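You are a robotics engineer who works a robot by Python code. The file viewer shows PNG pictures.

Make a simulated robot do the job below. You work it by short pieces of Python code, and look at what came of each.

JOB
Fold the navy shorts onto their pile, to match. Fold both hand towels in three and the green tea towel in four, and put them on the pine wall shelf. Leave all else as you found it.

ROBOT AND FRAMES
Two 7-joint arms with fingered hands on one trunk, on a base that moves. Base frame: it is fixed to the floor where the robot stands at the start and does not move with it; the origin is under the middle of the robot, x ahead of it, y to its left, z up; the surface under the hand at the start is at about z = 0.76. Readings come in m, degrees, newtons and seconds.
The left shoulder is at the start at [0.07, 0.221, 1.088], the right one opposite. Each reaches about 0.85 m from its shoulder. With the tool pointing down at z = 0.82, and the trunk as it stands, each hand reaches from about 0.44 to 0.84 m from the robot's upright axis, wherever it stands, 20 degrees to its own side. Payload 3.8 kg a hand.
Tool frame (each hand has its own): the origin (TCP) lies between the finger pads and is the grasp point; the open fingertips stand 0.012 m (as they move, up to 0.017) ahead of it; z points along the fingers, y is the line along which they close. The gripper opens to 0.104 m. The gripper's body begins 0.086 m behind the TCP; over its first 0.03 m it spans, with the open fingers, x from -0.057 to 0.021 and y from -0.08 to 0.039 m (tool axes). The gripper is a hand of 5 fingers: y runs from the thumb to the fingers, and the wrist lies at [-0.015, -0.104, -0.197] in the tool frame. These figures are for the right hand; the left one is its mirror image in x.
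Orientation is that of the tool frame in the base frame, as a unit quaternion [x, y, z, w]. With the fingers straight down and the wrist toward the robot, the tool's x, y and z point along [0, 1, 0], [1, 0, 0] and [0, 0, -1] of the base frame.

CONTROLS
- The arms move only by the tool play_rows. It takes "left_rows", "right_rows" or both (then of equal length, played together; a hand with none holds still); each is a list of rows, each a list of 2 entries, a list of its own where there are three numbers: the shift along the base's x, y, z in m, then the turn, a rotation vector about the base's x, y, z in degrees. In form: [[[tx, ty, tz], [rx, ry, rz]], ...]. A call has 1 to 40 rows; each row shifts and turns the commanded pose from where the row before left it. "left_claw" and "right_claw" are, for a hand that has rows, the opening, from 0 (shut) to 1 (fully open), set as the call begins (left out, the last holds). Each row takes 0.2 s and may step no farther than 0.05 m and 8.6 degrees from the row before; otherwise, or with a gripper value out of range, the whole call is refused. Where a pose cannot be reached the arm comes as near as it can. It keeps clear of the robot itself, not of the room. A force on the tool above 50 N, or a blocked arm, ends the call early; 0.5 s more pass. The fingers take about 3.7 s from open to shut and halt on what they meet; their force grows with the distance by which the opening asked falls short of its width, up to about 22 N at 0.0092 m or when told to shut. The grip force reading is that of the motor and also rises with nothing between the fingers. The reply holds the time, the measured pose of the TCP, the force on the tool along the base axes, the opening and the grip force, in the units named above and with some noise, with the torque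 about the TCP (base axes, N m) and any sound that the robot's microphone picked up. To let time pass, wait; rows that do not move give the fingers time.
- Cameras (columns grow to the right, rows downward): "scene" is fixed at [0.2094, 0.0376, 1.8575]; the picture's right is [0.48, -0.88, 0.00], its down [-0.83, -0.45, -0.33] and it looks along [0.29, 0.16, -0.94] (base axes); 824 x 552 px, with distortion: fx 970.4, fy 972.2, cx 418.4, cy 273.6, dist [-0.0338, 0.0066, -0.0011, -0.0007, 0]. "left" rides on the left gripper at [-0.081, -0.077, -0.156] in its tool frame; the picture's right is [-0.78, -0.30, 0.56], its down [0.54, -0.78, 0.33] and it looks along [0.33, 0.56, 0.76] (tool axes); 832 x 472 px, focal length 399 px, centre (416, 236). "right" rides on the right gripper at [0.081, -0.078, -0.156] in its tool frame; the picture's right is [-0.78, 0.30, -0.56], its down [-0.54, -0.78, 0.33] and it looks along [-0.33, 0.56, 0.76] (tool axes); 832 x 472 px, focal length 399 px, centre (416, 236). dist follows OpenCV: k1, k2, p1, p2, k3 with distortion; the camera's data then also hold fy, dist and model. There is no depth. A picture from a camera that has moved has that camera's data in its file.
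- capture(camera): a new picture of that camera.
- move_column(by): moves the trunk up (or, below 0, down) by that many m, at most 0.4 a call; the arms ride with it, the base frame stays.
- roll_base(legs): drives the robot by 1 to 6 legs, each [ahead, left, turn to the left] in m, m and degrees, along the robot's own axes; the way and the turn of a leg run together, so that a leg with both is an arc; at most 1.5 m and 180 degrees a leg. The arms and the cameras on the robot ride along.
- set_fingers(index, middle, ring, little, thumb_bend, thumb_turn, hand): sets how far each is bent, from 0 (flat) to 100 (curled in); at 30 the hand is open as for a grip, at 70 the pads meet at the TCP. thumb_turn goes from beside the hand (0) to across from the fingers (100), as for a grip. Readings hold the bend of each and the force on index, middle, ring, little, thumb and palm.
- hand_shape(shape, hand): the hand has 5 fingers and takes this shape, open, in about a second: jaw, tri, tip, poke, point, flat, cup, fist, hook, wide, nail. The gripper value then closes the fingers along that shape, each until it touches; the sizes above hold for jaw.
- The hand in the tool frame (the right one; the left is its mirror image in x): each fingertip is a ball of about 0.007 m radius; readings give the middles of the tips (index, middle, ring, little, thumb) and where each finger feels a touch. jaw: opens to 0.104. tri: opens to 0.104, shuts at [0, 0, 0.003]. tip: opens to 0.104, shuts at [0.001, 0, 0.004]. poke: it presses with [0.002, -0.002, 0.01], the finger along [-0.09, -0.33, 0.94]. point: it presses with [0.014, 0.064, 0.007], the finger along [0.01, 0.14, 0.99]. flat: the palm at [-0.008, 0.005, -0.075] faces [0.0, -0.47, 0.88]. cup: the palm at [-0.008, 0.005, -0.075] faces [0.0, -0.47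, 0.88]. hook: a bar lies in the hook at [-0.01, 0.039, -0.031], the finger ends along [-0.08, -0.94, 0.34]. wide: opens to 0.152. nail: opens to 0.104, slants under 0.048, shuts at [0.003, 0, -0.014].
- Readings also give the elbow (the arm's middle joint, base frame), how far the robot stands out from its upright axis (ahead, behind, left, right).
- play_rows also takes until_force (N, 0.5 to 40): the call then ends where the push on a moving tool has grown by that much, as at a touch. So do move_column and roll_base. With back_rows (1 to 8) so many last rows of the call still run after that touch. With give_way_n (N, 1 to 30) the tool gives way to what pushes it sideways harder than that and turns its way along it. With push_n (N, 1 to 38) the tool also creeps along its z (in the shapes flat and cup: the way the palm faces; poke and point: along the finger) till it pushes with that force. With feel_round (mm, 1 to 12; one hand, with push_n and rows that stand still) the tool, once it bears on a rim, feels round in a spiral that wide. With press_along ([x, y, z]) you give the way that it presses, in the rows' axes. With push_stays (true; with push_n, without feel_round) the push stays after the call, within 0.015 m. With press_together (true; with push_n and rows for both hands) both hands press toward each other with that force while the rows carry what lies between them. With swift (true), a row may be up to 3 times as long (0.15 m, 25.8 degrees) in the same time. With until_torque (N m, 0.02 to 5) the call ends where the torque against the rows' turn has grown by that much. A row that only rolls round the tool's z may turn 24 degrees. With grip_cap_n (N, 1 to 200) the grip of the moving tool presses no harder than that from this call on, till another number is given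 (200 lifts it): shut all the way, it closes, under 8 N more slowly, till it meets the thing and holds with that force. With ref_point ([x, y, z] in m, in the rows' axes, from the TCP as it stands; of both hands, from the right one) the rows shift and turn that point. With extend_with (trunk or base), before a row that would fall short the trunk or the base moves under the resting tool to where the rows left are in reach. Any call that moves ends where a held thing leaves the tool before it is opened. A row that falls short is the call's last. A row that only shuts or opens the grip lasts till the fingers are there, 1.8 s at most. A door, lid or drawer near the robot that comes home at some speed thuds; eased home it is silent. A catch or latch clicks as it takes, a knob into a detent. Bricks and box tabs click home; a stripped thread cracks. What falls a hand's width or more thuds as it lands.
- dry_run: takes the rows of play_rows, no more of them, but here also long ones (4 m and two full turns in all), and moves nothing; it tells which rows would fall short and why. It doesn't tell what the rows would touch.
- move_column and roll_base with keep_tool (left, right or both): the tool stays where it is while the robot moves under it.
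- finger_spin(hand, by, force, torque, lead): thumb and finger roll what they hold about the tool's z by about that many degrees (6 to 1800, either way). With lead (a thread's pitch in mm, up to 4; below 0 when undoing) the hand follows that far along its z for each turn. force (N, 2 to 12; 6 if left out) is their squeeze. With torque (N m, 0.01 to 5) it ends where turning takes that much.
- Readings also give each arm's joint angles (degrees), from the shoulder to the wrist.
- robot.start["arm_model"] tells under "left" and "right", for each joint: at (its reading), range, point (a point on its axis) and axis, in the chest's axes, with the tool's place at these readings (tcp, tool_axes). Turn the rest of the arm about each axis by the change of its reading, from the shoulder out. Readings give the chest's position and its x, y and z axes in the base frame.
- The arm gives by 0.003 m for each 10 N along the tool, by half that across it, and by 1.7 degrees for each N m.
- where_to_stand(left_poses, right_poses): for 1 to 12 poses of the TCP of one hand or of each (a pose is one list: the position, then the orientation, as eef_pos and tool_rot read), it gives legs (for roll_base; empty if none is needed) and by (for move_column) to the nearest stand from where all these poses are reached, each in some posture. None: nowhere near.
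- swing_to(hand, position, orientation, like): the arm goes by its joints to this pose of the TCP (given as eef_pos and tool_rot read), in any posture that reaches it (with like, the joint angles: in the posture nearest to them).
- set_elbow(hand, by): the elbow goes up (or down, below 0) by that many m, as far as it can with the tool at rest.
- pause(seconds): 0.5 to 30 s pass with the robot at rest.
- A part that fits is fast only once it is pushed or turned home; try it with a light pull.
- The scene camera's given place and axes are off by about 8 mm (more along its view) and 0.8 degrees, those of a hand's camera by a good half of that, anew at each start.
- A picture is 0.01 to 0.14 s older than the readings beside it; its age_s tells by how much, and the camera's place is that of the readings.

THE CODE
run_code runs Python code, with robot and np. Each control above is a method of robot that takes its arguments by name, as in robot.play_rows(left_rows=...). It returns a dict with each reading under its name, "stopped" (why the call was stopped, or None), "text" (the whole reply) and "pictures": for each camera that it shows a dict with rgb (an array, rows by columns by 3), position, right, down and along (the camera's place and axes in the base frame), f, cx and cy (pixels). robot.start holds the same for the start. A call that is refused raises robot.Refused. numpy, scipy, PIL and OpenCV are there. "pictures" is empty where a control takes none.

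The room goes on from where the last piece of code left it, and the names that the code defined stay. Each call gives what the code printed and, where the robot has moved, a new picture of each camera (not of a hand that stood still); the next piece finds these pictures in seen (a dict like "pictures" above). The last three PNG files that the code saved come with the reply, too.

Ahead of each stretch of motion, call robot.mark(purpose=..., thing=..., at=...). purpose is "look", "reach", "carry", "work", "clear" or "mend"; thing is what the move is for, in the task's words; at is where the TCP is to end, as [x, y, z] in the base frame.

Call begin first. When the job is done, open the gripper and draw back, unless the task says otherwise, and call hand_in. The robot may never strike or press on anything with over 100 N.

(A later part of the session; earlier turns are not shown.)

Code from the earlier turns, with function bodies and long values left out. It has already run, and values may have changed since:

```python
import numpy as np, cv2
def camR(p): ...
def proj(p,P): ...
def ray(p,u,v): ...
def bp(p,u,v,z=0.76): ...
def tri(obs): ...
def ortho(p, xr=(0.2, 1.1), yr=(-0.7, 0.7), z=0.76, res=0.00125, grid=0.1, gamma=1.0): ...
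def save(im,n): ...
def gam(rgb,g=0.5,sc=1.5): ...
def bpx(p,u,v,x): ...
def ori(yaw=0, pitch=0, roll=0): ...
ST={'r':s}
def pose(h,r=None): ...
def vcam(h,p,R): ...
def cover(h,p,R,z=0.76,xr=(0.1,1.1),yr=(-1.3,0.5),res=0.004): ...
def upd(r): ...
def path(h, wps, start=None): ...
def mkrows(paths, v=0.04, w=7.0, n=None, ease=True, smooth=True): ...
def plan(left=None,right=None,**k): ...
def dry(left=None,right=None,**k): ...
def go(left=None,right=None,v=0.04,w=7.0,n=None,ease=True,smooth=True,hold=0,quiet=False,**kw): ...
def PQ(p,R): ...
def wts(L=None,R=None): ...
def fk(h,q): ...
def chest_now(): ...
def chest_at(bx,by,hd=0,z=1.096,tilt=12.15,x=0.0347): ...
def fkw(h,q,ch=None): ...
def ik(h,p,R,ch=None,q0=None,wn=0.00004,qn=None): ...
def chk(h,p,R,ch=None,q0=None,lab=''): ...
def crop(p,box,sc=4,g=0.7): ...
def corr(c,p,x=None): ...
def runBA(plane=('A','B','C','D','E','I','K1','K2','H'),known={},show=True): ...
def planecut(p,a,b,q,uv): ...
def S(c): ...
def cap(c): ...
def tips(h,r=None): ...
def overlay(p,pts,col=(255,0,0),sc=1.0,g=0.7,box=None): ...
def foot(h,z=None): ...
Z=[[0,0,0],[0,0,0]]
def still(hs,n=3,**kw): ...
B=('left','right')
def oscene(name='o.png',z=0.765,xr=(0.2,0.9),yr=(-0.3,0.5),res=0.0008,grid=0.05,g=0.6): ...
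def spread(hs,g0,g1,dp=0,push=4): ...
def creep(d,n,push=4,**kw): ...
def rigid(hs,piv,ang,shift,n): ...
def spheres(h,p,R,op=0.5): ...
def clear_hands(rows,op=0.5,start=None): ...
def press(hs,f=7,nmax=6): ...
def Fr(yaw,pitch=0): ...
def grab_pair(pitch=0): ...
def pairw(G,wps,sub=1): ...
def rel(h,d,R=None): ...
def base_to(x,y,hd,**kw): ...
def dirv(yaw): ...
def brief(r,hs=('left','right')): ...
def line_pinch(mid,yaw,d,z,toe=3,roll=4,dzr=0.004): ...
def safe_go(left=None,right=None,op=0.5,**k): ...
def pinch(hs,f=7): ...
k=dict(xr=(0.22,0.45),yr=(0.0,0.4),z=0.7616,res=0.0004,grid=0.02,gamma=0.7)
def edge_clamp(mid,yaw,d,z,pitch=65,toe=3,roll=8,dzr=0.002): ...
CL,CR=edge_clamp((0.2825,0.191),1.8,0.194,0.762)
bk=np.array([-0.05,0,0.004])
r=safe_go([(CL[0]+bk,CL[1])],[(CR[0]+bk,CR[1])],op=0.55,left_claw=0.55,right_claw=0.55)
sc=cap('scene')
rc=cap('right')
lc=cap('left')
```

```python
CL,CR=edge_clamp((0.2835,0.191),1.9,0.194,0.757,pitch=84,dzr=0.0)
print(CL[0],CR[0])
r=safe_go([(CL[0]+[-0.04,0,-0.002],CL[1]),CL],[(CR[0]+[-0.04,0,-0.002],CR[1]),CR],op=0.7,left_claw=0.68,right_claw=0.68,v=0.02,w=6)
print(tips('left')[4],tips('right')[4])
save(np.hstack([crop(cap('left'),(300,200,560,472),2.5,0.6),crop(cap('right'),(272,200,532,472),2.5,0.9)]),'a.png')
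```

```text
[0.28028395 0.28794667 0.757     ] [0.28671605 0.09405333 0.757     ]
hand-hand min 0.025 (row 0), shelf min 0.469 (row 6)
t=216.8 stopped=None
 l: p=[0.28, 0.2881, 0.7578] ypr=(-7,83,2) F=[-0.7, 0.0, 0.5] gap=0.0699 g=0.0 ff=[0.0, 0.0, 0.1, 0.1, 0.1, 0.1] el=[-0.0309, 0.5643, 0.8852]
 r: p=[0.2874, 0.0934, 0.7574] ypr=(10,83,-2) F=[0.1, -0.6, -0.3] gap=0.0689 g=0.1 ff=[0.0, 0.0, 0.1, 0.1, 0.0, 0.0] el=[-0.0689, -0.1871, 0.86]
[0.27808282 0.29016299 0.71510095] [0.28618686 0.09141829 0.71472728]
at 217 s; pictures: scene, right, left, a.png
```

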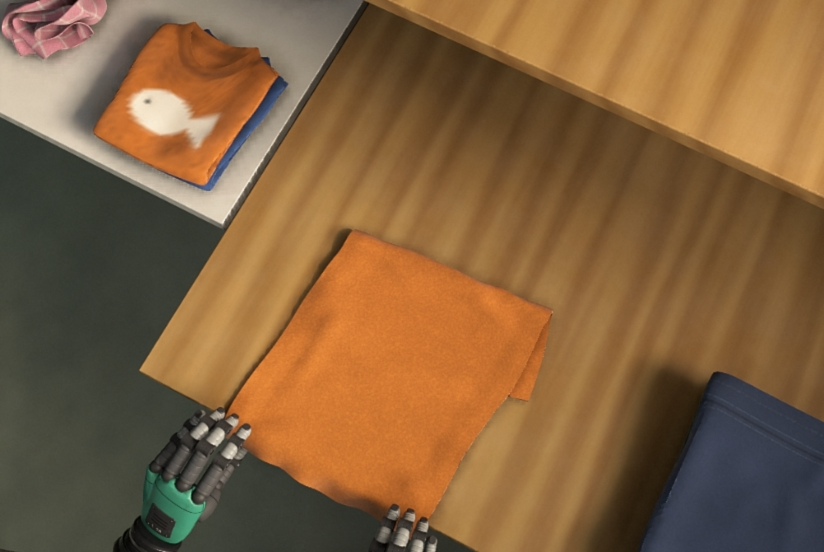

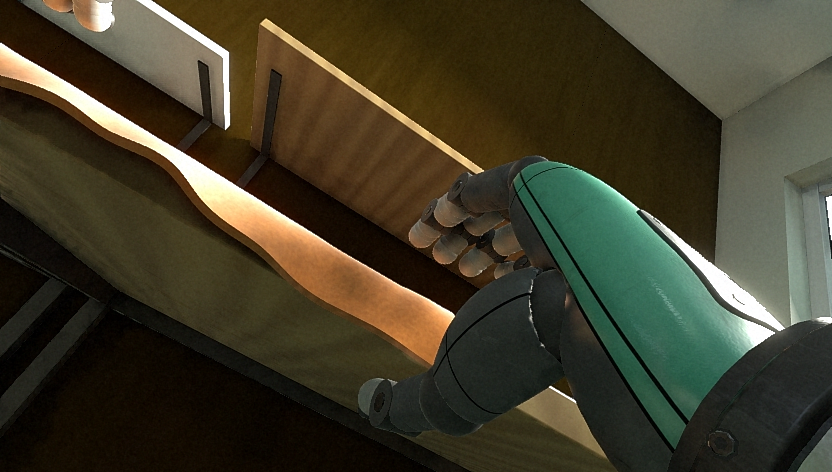

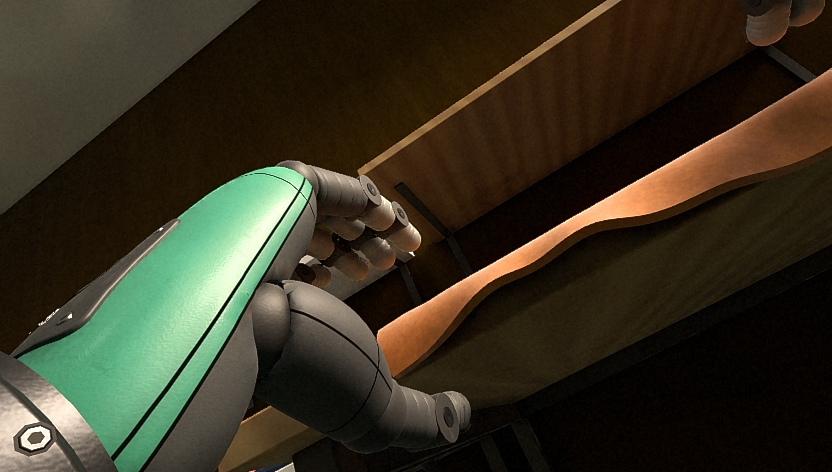

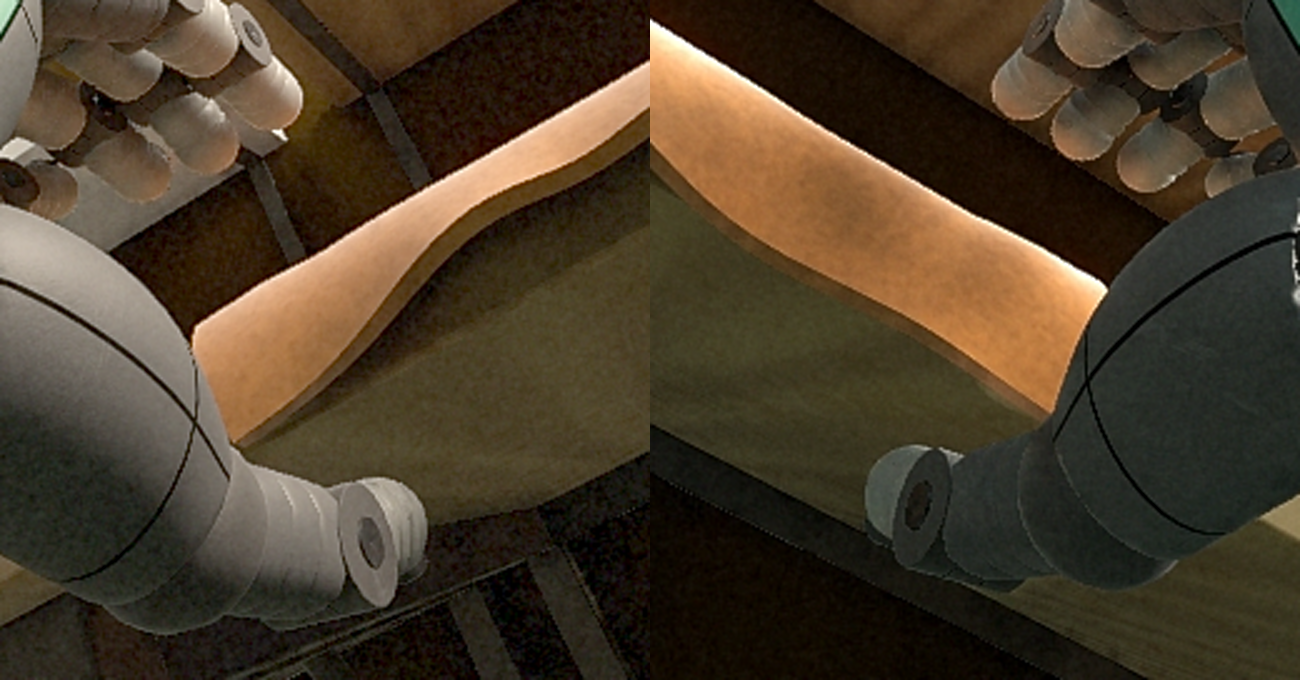

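```python
import inspect
print(brief(ST['r']) if 'r' in ST else None)
for h in B: print(h, pose(h)[0], tips(h))
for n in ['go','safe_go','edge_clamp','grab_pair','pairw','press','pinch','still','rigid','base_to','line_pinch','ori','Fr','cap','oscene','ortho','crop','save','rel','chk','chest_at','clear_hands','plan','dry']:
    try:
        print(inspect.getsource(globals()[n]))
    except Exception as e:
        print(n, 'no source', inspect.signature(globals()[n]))
```

```text
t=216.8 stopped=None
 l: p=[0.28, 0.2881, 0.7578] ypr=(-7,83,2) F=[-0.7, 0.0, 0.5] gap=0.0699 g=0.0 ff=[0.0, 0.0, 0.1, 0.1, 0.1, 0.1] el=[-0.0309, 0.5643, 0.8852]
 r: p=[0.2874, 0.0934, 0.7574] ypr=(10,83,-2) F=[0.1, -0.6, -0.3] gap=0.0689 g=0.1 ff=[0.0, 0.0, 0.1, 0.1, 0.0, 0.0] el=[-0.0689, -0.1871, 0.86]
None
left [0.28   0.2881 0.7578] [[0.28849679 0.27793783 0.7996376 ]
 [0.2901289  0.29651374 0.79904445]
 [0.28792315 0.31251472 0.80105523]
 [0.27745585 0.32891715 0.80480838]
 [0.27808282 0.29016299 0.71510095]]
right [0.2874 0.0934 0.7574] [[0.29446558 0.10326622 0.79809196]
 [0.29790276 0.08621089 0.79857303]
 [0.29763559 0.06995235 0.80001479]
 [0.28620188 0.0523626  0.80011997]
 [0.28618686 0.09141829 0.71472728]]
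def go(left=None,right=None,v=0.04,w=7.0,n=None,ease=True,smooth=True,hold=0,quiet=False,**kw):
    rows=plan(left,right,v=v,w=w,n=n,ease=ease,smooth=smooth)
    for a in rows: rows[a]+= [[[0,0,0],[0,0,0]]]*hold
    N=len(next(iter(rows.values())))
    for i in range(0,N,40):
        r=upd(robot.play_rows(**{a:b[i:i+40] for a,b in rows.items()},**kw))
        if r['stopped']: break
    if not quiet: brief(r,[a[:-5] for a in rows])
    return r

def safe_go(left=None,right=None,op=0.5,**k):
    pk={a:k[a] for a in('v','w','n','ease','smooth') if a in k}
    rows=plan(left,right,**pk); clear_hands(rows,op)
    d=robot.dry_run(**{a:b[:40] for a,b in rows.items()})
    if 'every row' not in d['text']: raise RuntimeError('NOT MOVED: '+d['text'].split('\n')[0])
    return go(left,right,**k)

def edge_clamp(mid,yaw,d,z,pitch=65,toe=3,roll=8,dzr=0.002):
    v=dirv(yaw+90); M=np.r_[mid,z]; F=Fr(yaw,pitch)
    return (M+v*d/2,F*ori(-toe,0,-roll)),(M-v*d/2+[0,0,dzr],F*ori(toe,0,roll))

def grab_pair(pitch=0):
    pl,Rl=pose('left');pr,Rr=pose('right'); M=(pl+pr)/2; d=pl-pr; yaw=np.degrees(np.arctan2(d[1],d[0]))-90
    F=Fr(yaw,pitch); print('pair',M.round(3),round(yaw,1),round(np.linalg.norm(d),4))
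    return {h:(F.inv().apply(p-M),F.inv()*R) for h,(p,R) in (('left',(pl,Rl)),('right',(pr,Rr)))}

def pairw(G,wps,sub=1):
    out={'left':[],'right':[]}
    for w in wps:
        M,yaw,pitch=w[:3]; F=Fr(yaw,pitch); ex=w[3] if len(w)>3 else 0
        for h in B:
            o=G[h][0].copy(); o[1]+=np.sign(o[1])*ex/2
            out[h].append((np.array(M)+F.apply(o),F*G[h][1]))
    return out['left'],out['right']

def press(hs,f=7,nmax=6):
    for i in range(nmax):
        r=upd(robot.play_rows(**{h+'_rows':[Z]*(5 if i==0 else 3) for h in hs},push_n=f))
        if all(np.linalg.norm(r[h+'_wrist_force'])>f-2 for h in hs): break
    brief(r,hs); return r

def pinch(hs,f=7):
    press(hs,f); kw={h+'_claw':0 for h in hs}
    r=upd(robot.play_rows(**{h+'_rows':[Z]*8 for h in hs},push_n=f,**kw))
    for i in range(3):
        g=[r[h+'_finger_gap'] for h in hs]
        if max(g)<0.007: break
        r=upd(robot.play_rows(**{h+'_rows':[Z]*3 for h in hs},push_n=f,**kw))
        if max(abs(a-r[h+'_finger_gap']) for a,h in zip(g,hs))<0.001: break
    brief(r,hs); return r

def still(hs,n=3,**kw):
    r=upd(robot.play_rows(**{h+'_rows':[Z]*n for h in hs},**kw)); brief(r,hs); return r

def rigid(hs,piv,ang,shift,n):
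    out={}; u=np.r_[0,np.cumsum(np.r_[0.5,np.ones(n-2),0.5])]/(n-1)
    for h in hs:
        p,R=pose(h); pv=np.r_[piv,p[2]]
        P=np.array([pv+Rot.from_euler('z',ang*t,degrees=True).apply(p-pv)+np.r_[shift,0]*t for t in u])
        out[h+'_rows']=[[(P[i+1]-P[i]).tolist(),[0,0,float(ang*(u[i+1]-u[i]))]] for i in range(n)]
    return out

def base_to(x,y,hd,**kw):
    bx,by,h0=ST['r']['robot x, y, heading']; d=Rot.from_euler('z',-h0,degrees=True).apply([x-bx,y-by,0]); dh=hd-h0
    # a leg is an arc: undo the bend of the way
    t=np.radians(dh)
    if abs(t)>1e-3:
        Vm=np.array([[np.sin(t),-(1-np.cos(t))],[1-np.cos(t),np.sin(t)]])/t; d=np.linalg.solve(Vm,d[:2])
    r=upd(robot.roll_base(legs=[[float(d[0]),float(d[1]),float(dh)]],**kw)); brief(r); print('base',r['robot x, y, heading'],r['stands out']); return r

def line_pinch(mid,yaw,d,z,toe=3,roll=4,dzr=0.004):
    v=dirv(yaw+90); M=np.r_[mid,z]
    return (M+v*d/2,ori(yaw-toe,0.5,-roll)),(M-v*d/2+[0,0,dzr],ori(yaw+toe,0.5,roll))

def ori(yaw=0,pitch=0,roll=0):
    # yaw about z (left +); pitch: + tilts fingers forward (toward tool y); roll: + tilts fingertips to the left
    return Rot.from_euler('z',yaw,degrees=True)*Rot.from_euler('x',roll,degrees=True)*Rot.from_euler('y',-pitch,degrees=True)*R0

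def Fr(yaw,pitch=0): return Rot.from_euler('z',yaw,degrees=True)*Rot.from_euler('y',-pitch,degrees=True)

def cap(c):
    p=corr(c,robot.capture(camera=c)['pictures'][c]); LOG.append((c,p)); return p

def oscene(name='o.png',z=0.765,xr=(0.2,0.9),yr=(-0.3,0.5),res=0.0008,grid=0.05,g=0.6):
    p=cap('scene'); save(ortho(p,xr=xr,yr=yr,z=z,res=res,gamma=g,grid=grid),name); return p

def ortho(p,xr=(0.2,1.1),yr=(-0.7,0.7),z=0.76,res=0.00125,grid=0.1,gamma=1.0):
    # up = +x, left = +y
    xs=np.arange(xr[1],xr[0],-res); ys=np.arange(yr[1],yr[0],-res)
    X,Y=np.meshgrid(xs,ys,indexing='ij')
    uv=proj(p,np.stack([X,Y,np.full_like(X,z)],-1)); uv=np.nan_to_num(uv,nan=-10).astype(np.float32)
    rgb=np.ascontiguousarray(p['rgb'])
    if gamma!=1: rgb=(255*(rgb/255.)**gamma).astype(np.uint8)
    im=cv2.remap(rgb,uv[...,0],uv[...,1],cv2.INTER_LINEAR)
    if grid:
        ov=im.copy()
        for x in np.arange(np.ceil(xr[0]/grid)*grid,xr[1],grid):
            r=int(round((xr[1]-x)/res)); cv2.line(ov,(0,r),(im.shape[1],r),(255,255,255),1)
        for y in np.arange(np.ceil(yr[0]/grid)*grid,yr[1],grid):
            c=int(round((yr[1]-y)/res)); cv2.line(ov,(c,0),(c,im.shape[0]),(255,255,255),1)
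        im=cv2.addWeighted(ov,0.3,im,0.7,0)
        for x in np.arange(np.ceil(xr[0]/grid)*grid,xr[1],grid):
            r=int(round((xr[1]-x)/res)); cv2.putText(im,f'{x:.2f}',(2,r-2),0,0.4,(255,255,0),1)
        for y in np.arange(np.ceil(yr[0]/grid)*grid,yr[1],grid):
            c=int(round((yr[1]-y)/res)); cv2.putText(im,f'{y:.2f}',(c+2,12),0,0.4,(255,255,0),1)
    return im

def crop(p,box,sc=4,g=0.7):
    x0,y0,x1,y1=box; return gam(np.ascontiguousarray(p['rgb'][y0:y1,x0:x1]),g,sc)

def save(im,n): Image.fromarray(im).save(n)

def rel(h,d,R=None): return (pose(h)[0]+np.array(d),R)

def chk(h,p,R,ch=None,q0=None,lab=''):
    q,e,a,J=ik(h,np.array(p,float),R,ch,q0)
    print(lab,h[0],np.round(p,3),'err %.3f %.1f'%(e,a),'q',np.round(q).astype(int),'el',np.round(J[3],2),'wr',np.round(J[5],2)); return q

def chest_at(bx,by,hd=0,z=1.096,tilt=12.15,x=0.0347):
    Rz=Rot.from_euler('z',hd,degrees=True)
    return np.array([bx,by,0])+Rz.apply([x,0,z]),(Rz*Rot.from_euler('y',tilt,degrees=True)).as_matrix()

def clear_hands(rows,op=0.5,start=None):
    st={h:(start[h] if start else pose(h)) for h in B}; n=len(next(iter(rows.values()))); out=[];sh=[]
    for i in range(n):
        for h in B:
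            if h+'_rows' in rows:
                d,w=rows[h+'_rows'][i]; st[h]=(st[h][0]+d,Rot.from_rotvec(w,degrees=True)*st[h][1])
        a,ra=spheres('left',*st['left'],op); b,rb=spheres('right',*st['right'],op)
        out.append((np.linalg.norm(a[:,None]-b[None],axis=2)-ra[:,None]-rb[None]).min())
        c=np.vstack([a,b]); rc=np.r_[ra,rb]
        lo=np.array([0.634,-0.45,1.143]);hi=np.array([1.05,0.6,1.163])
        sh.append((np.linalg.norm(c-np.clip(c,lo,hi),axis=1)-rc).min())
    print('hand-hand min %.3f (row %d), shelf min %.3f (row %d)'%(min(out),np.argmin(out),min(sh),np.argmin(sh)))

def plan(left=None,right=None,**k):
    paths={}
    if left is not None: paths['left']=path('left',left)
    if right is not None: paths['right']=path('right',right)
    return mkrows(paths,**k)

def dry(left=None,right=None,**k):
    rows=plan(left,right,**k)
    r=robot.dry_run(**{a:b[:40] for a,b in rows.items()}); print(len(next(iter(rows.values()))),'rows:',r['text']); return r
at 217 s; pictures: none, as the robot has not moved
```

```python
p=oscene(xr=(0.2,0.8),yr=(-0.25,0.5))
l=cap('left'); r=cap('right')
save(np.vstack([gam(l['rgb'],0.7,1),gam(r['rgb'],0.7,1)]),'h.png')
save(gam(p['rgb'],0.7,1),'s.png')
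```

```text
at 217 s; pictures: o.png, h.png, s.png
```

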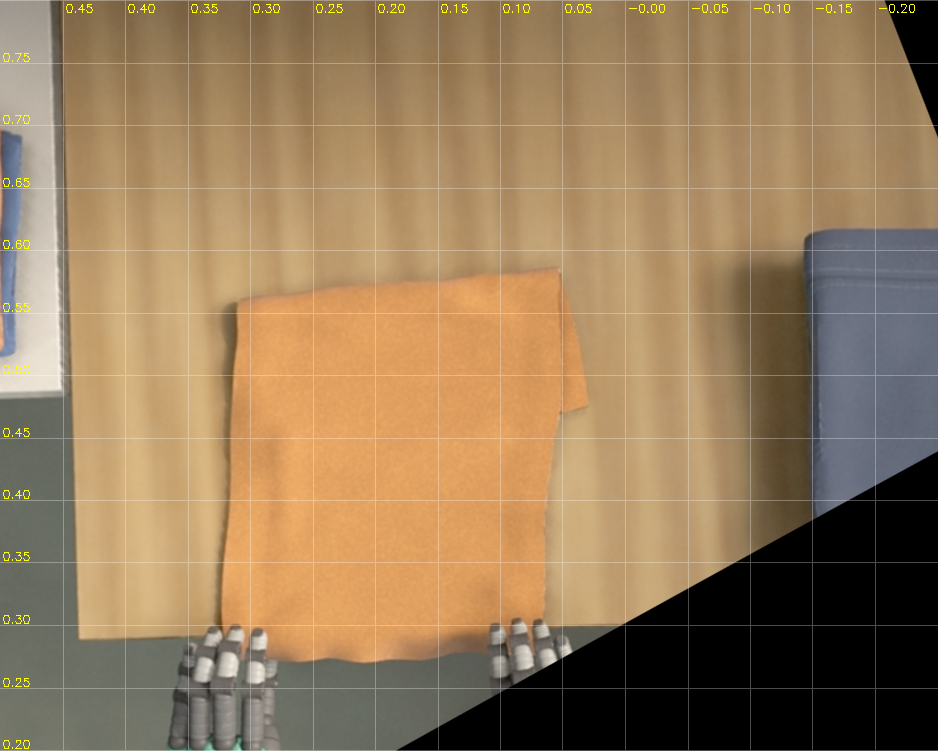

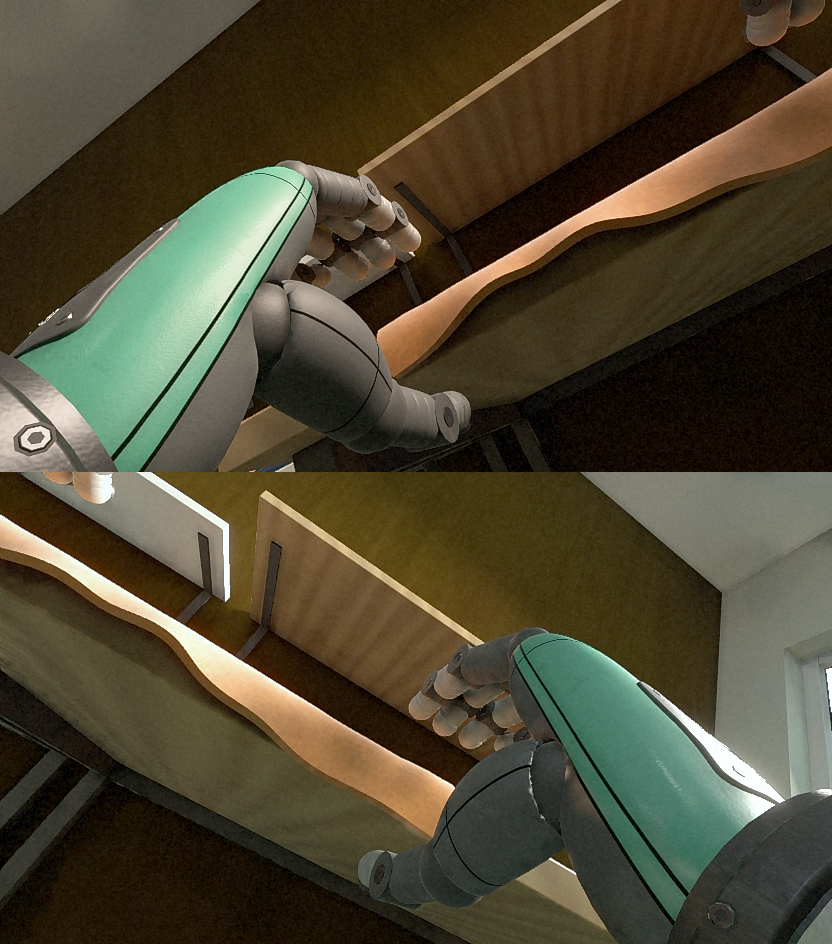

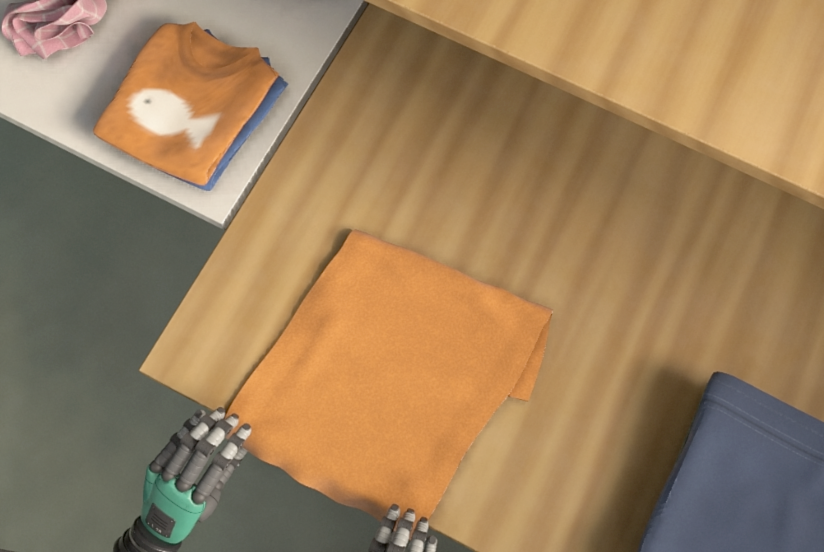

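```python
robot.mark(purpose='reach',thing='orange hand towel, near corners',at=[0.281,0.288,0.766])
up=[[0.0001,0,0.001],[0,0,0]]
rows=[Z]*2+[up]*8+[Z]*3
r=upd(robot.play_rows(left_rows=rows,right_rows=rows,left_claw=0,right_claw=0)); brief(r)
l=cap('left'); rr=cap('right')
save(np.vstack([gam(l['rgb'],0.7,1),gam(rr['rgb'],0.7,1)]),'h.png')
```

```text
t=222.5 stopped=None
 l: p=[0.2801, 0.2882, 0.7659] ypr=(-7,83,2) F=[-2.4, -0.6, 1.9] gap=0.0 g=21.9 ff=[0.0, 0.0, 0.0, 0.1, 0.0, 0.0] el=[-0.0311, 0.568, 0.8882]
 r: p=[0.2865, 0.0938, 0.765] ypr=(10,83,-2) F=[-1.6, -0.1, -0.4] gap=0.0 g=22.4 ff=[0.0, 0.0, 0.0, 0.1, 0.1, 0.1] el=[-0.0688, -0.19, 0.8621]
at 223 s; pictures: scene, right, left, h.png
```

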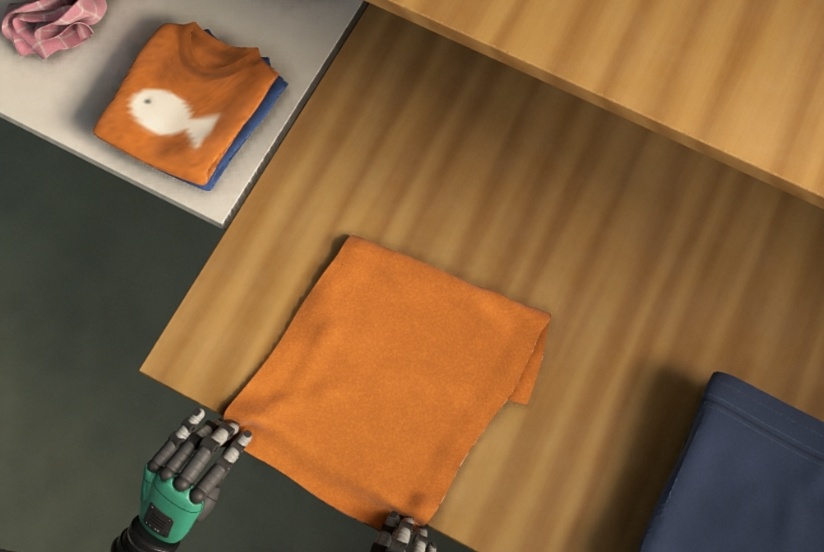

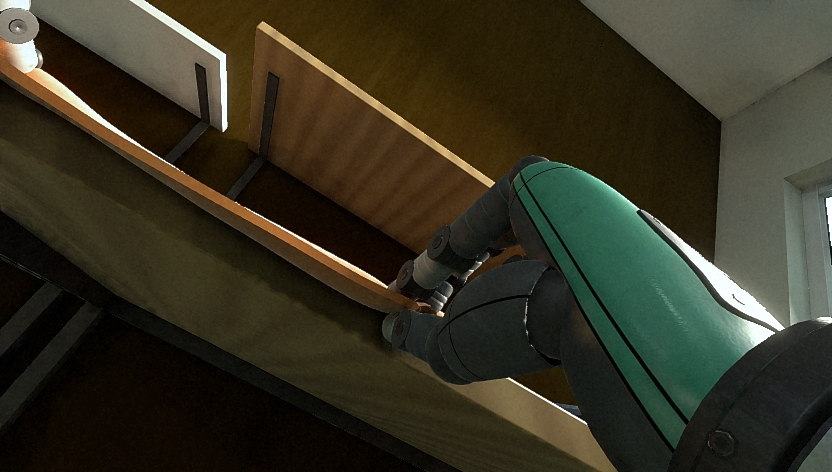

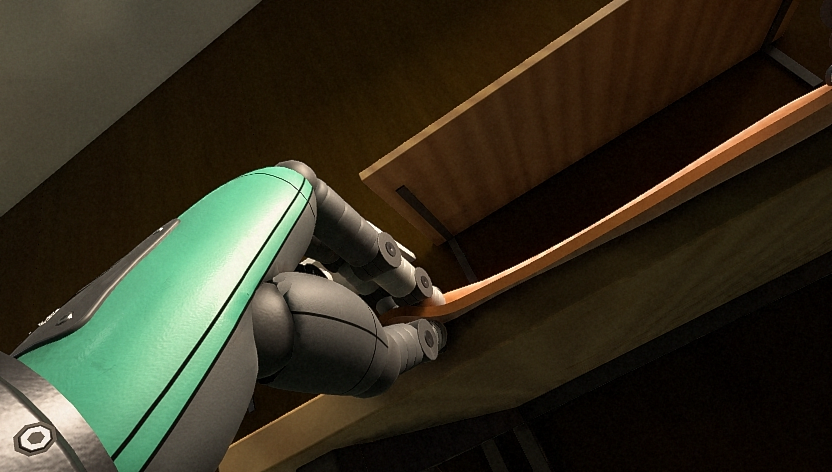

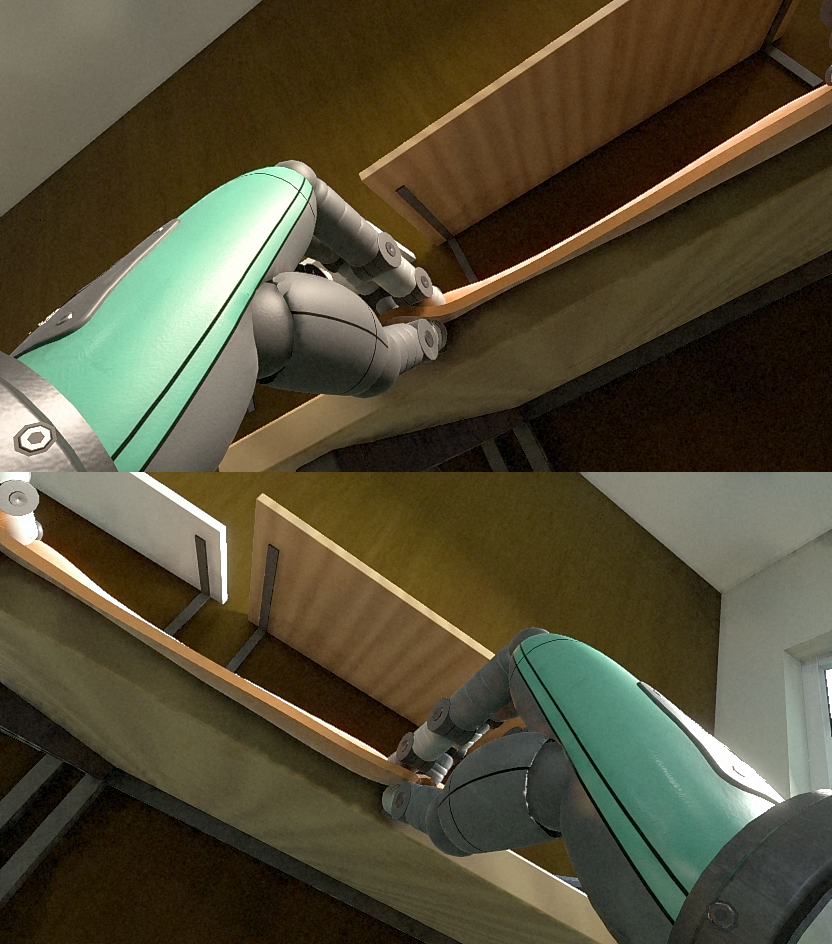

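```python
G=grab_pair(84)
print({h:G[h][0].round(4) for h in B})
W=[([0.30,0.19,0.83],1.8,75),([0.42,0.19,1.0],1.8,60),([0.54,0.19,1.13],1.8,55),([0.57,0.19,1.195],1.8,55)]
Lw,Rw=pairw(G,W)
robot.mark(purpose='mend',thing='orange hand towel: lift it so the skewed fold falls out',at=[0.57,0.19,1.195])
r=safe_go(Lw,Rw,op=0,v=0.035,hold=4)
l=cap('left'); rr=cap('right')
save(np.vstack([gam(l['rgb'],0.7,1),gam(rr['rgb'],0.7,1)]),'h.png')
```

```text
pair [0.283 0.191 0.765] 1.9 0.1945
{'left': array([0.0004, 0.0973, 0.    ]), 'right': array([-0.0004, -0.0973, -0.    ])}
hand-hand min 0.027 (row 3), shelf min 0.053 (row 14)
t=226.6 stopped=None
 l: p=[0.5684, 0.2867, 1.1954] ypr=(-7,55,-2) F=[-0.5, -0.4, 0.3] gap=0.0 g=21.6 ff=[0.0, 0.0, 0.0, 0.0, 0.0, 0.0] el=[0.0978, 0.513, 1.12]
 r: p=[0.5743, 0.0933, 1.1952] ypr=(10,55,2) F=[-0.1, -0.3, -0.4] gap=0.0 g=21.8 ff=[0.0, 0.0, 0.0, 0.0, 0.0, 0.0] el=[0.104, -0.131, 1.1009]
at 227 s; pictures: scene, right, left, h.png
```

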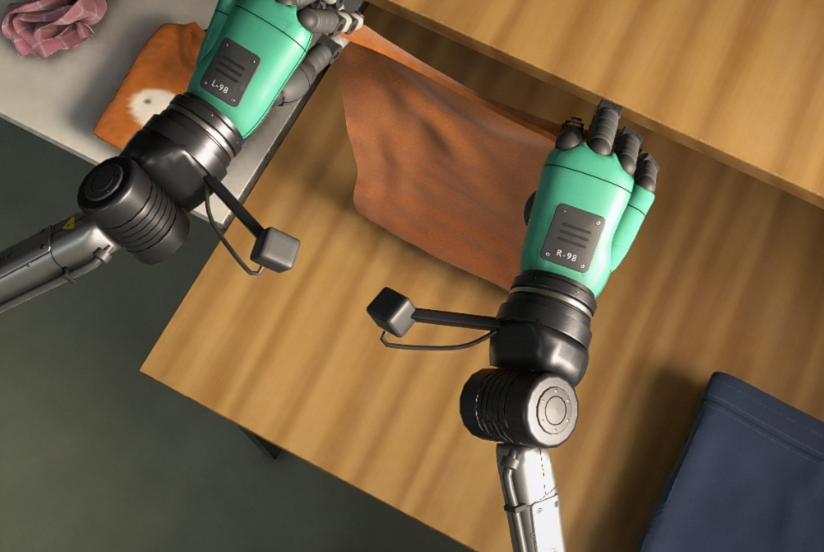

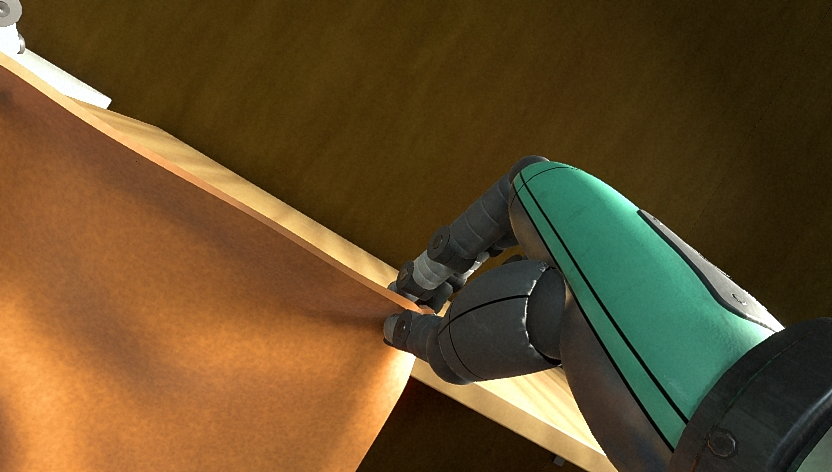

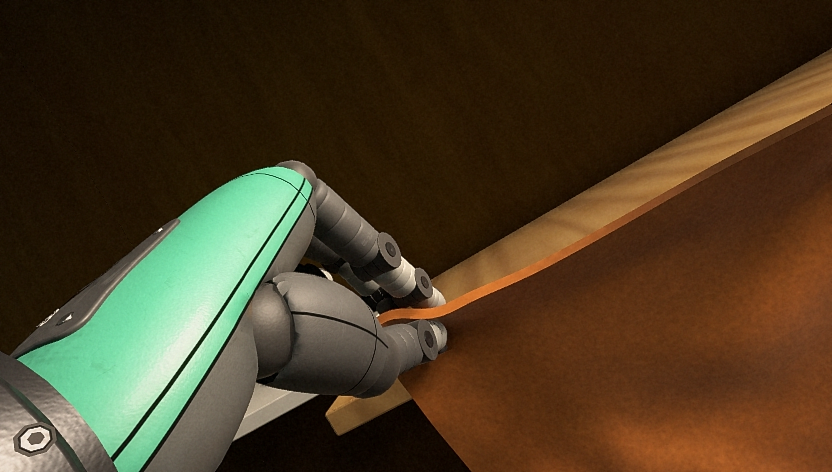

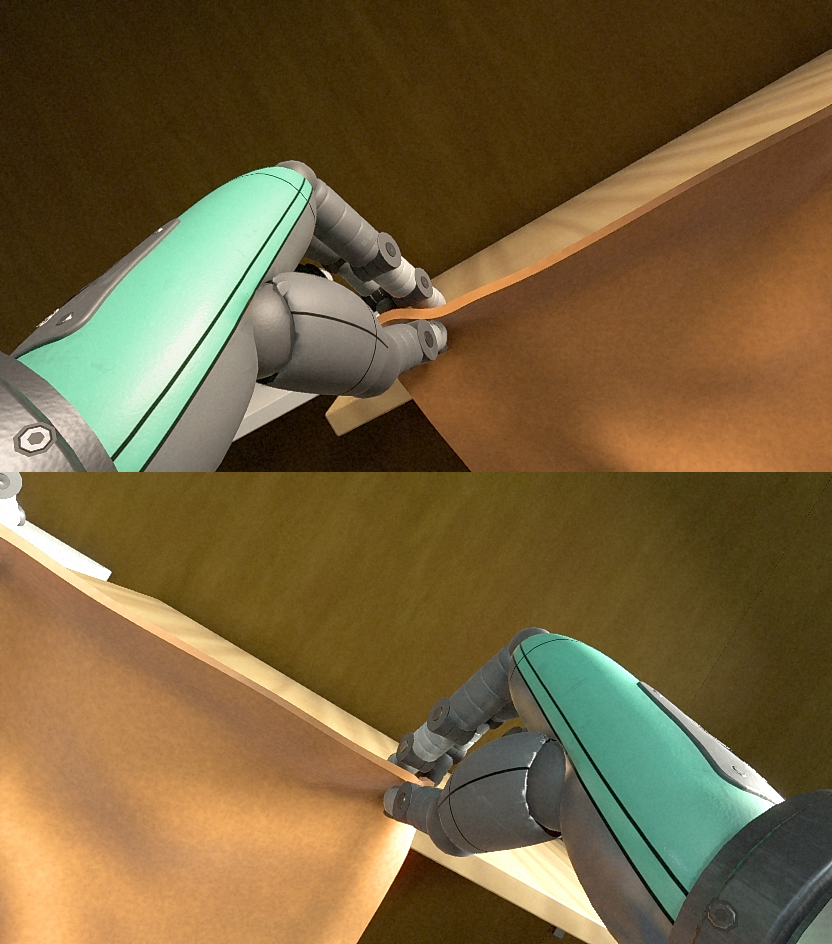

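```python
p=cap('scene')
save(crop(p,(300,0,600,330),3,0.6),'c.png')
for z in (0.763,0.78,0.80):
    print(z,[bp(p,u,v,z).round(3) for u,v in((357,212),(352,200),(430,250),(510,291))])
```

```text
0.763 [array([0.582, 0.317, 0.763]), array([0.593, 0.33 , 0.763]), array([0.582, 0.216, 0.763]), array([0.583, 0.108, 0.763])]
0.78 [array([0.576, 0.313, 0.78 ]), array([0.587, 0.326, 0.78 ]), array([0.577, 0.213, 0.78 ]), array([0.578, 0.107, 0.78 ])]
0.8 [array([0.57 , 0.308, 0.8  ]), array([0.58, 0.32, 0.8 ]), array([0.57, 0.21, 0.8 ]), array([0.571, 0.105, 0.8  ])]
at 229 s; pictures: c.png
```

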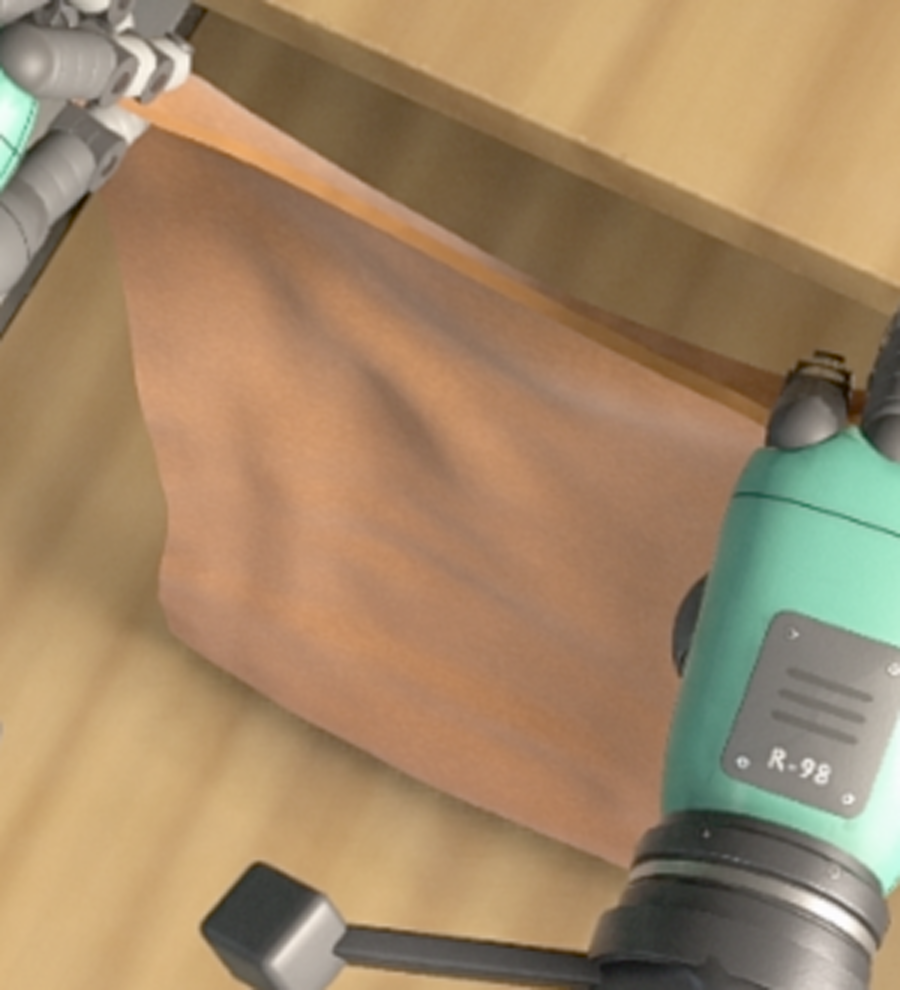

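```python
W=[([0.53,0.19,1.175],1.8,53),([0.49,0.19,1.14],1.8,50),([0.29,0.19,0.94],1.8,40)]
Lw,Rw=pairw(G,W)
robot.mark(purpose='work',thing='orange hand towel: lay it flat',at=[0.29,0.19,0.94])
r=safe_go(Lw,Rw,op=0,v=0.025)
p=oscene(xr=(0.2,0.7),yr=(-0.05,0.45),res=0.0006)
```

```text
hand-hand min 0.025 (row 0), shelf min 0.063 (row 0)
t=233.1 stopped=None
 l: p=[0.2863, 0.2879, 0.9405] ypr=(-6,40,-4) F=[-0.1, 0.0, 0.4] gap=0.0 g=22.6 ff=[0.1, 0.0, 0.0, 0.0, 0.0, 0.0] el=[-0.011, 0.645, 1.0331]
 r: p=[0.2926, 0.0917, 0.9405] ypr=(9,40,4) F=[0.2, -0.4, -1.0] gap=0.0 g=21.7 ff=[0.1, 0.1, 0.0, 0.0, 0.0, 0.0] el=[-0.0211, -0.2701, 1.003]
at 233 s; pictures: scene, right, left, o.png
```

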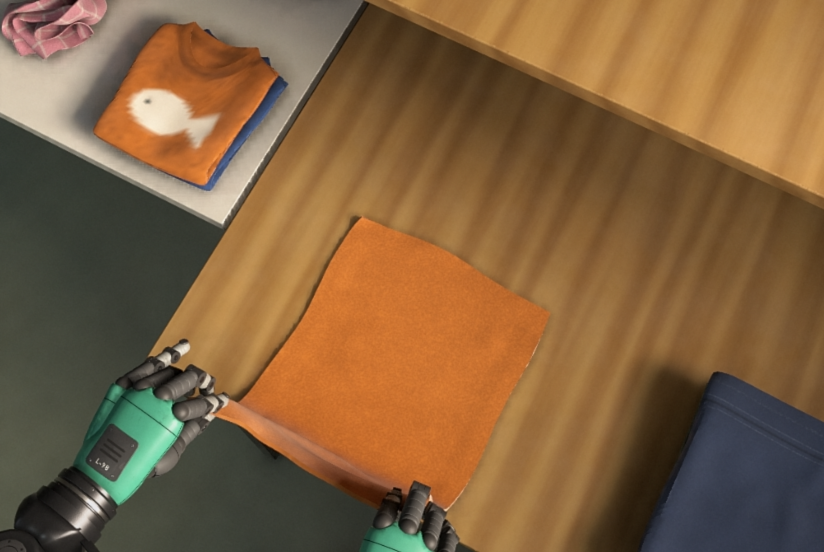

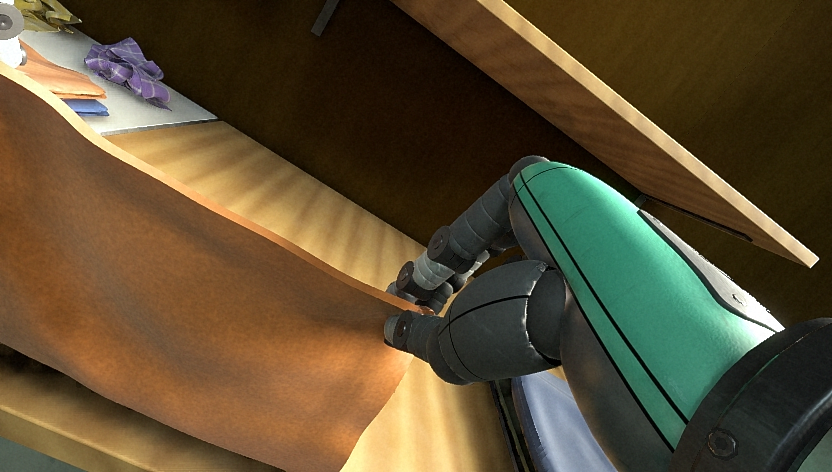

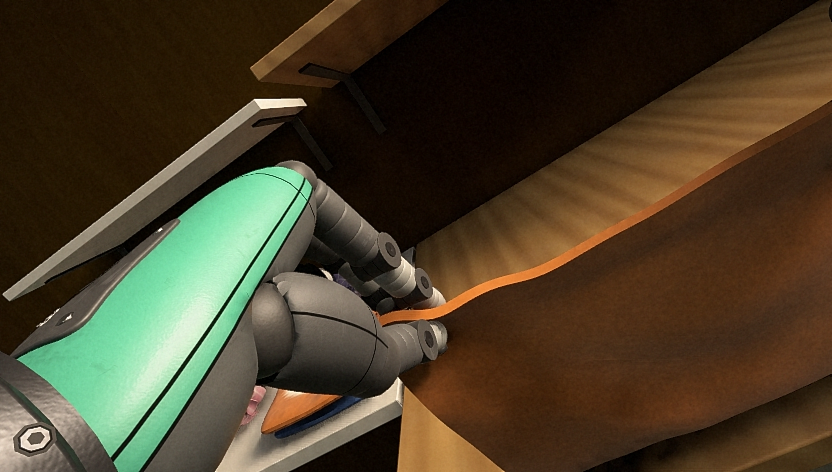

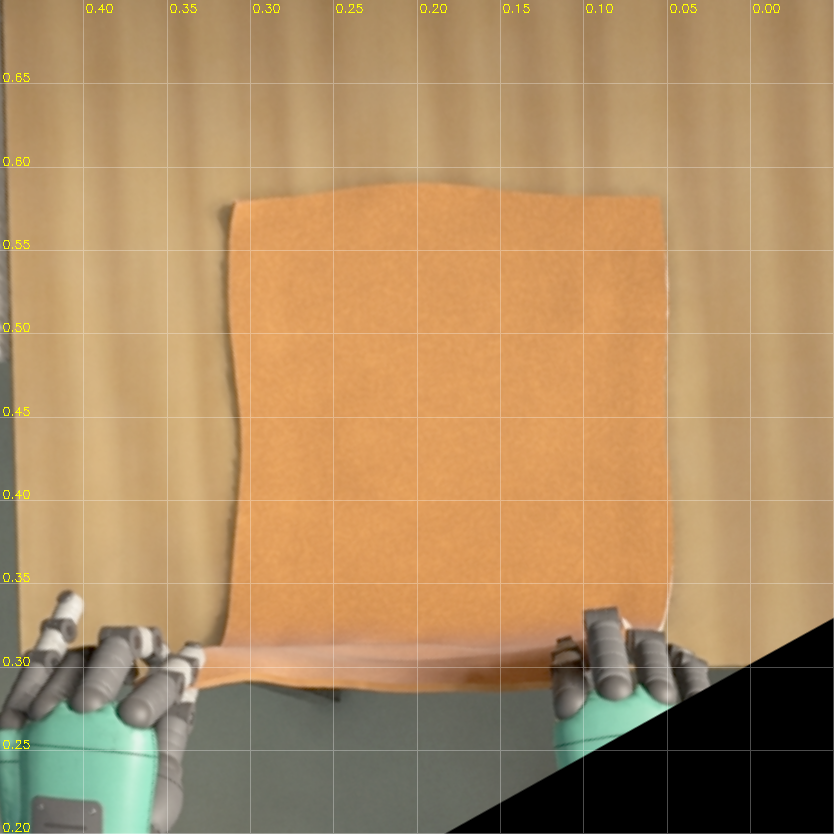

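```python
W=[([0.272,0.187,0.895],1.0,33),([0.285,0.186,0.877],0.8,28),([0.325,0.184,0.862],0.5,22),([0.362,0.183,0.83],0.4,15),([0.383,0.183,0.795],0.4,8)]
Lw,Rw=pairw(G,W)
robot.mark(purpose='work',thing='orange hand towel: fold the near third over',at=[0.385,0.183,0.79])
r=safe_go(Lw,Rw,op=0,v=0.02,w=5)
p=oscene(xr=(0.2,0.7),yr=(-0.05,0.45),res=0.0006)
```

```text
hand-hand min 0.027 (row 3), shelf min 0.325 (row 8)
t=236.7 stopped=None
 l: p=[0.383, 0.2799, 0.795] ypr=(-4,8,-8) F=[-0.1, -0.4, 0.2] gap=0.0 g=22.0 ff=[0.0, 0.1, 0.0, 0.0, 0.1, 0.0] el=[0.051, 0.5829, 1.0169]
 r: p=[0.383, 0.0865, 0.7949] ypr=(5,8,7) F=[0.1, -0.5, 0.0] gap=0.0 g=21.4 ff=[0.0, 0.0, 0.0, 0.1, 0.1, 0.0] el=[0.039, -0.21, 0.9841]
at 237 s; pictures: scene, right, left, o.png
```

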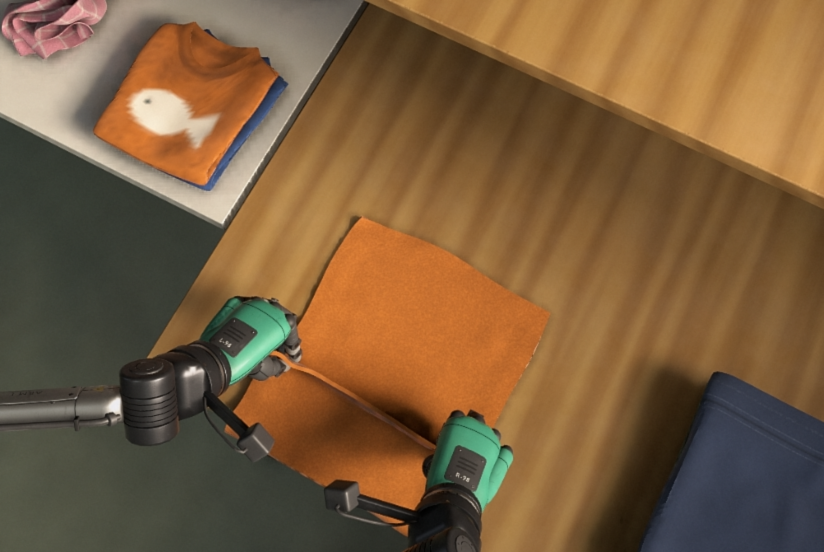

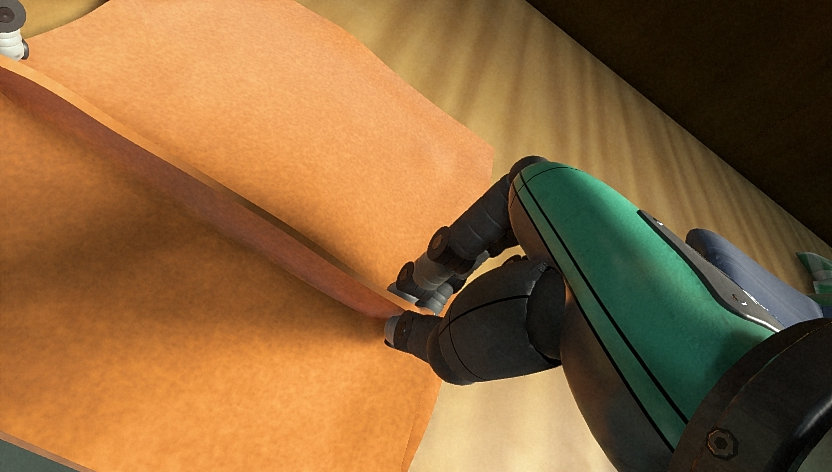

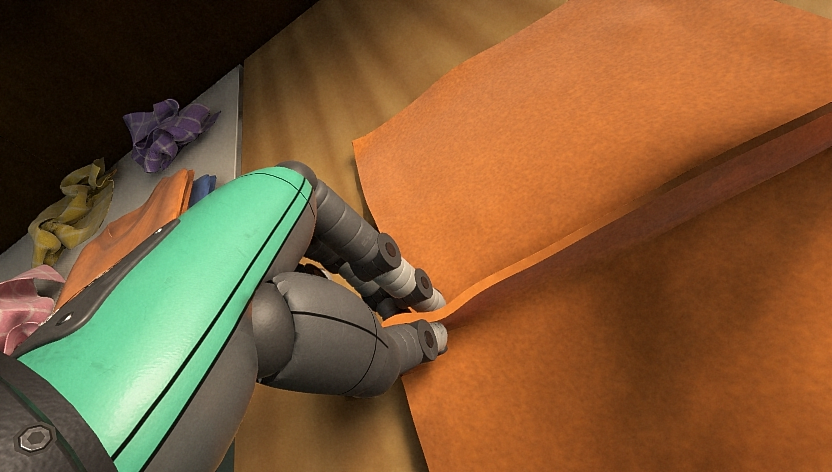

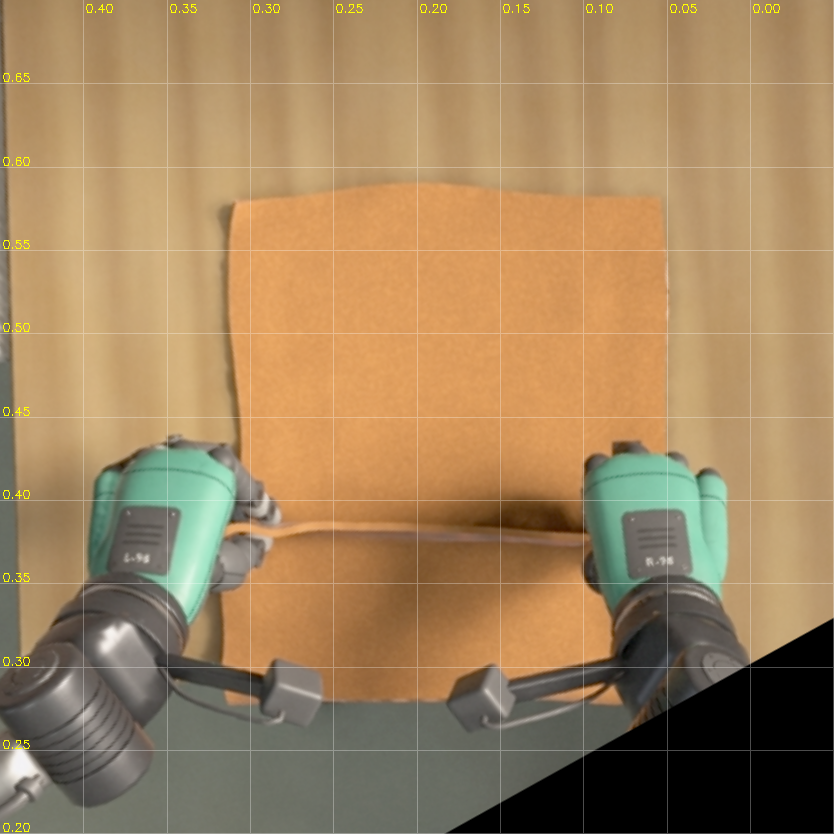

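```python
Lw,Rw=pairw(G,[([0.393,0.180,0.786],0.4,2)])
r=go(Lw,Rw,v=0.008,w=3,quiet=True)
robot.mark(purpose='clear',thing='orange hand towel: let go of the flap',at=[0.39,0.18,0.83])
r=still(B,4,left_claw=0.3,right_claw=0.3); print(r['left_finger_gap'],r['right_finger_gap'])
Lw,Rw=pairw(G,[([0.397,0.180,0.825],0.4,4),([0.36,0.181,0.85],0.8,25),([0.27,0.182,0.82],1.5,62),([0.245,0.182,0.765],1.8,82)])
robot.mark(purpose='reach',thing='orange hand towel: the fold at the table edge',at=[0.245,0.182,0.765])
r=safe_go(Lw,Rw,op=0.65,v=0.03,left_claw=0.65,right_claw=0.65)
p=oscene(xr=(0.2,0.7),yr=(-0.05,0.45),res=0.0006)
```

```text
t=239.8 stopped=None
 l: p=[0.3933, 0.2768, 0.7858] ypr=(-3,2,-8) F=[-0.3, -0.1, 0.1] gap=0.0312 g=0.2 ff=[0.0, 0.1, 0.1, 0.0, 0.0, 0.0] el=[0.0642, 0.565, 1.019]
 r: p=[0.3934, 0.0825, 0.7846] ypr=(4,1,8) F=[0.1, -0.5, -0.4] gap=0.027 g=0.0 ff=[0.0, 0.0, 0.0, 0.1, 0.0, 0.1] el=[0.0511, -0.195, 0.9861]
0.0312 0.027
hand-hand min 0.027 (row 6), shelf min 0.289 (row 2)
t=243.5 stopped=None
 l: p=[0.2414, 0.2788, 0.7662] ypr=(-7,82,2) F=[0.0, 0.3, 0.2] gap=0.0673 g=0.1 ff=[0.0, 0.0, 0.0, 0.0, 0.0, 0.0] el=[-0.026, 0.5729, 0.8951]
 r: p=[0.2473, 0.0851, 0.7658] ypr=(10,82,-2) F=[0.2, -0.3, -0.1] gap=0.0673 g=0.1 ff=[0.0, 0.0, 0.0, 0.1, 0.1, 0.0] el=[-0.0681, -0.214, 0.881]
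at 243 s; pictures: scene, right, left, o.png
```

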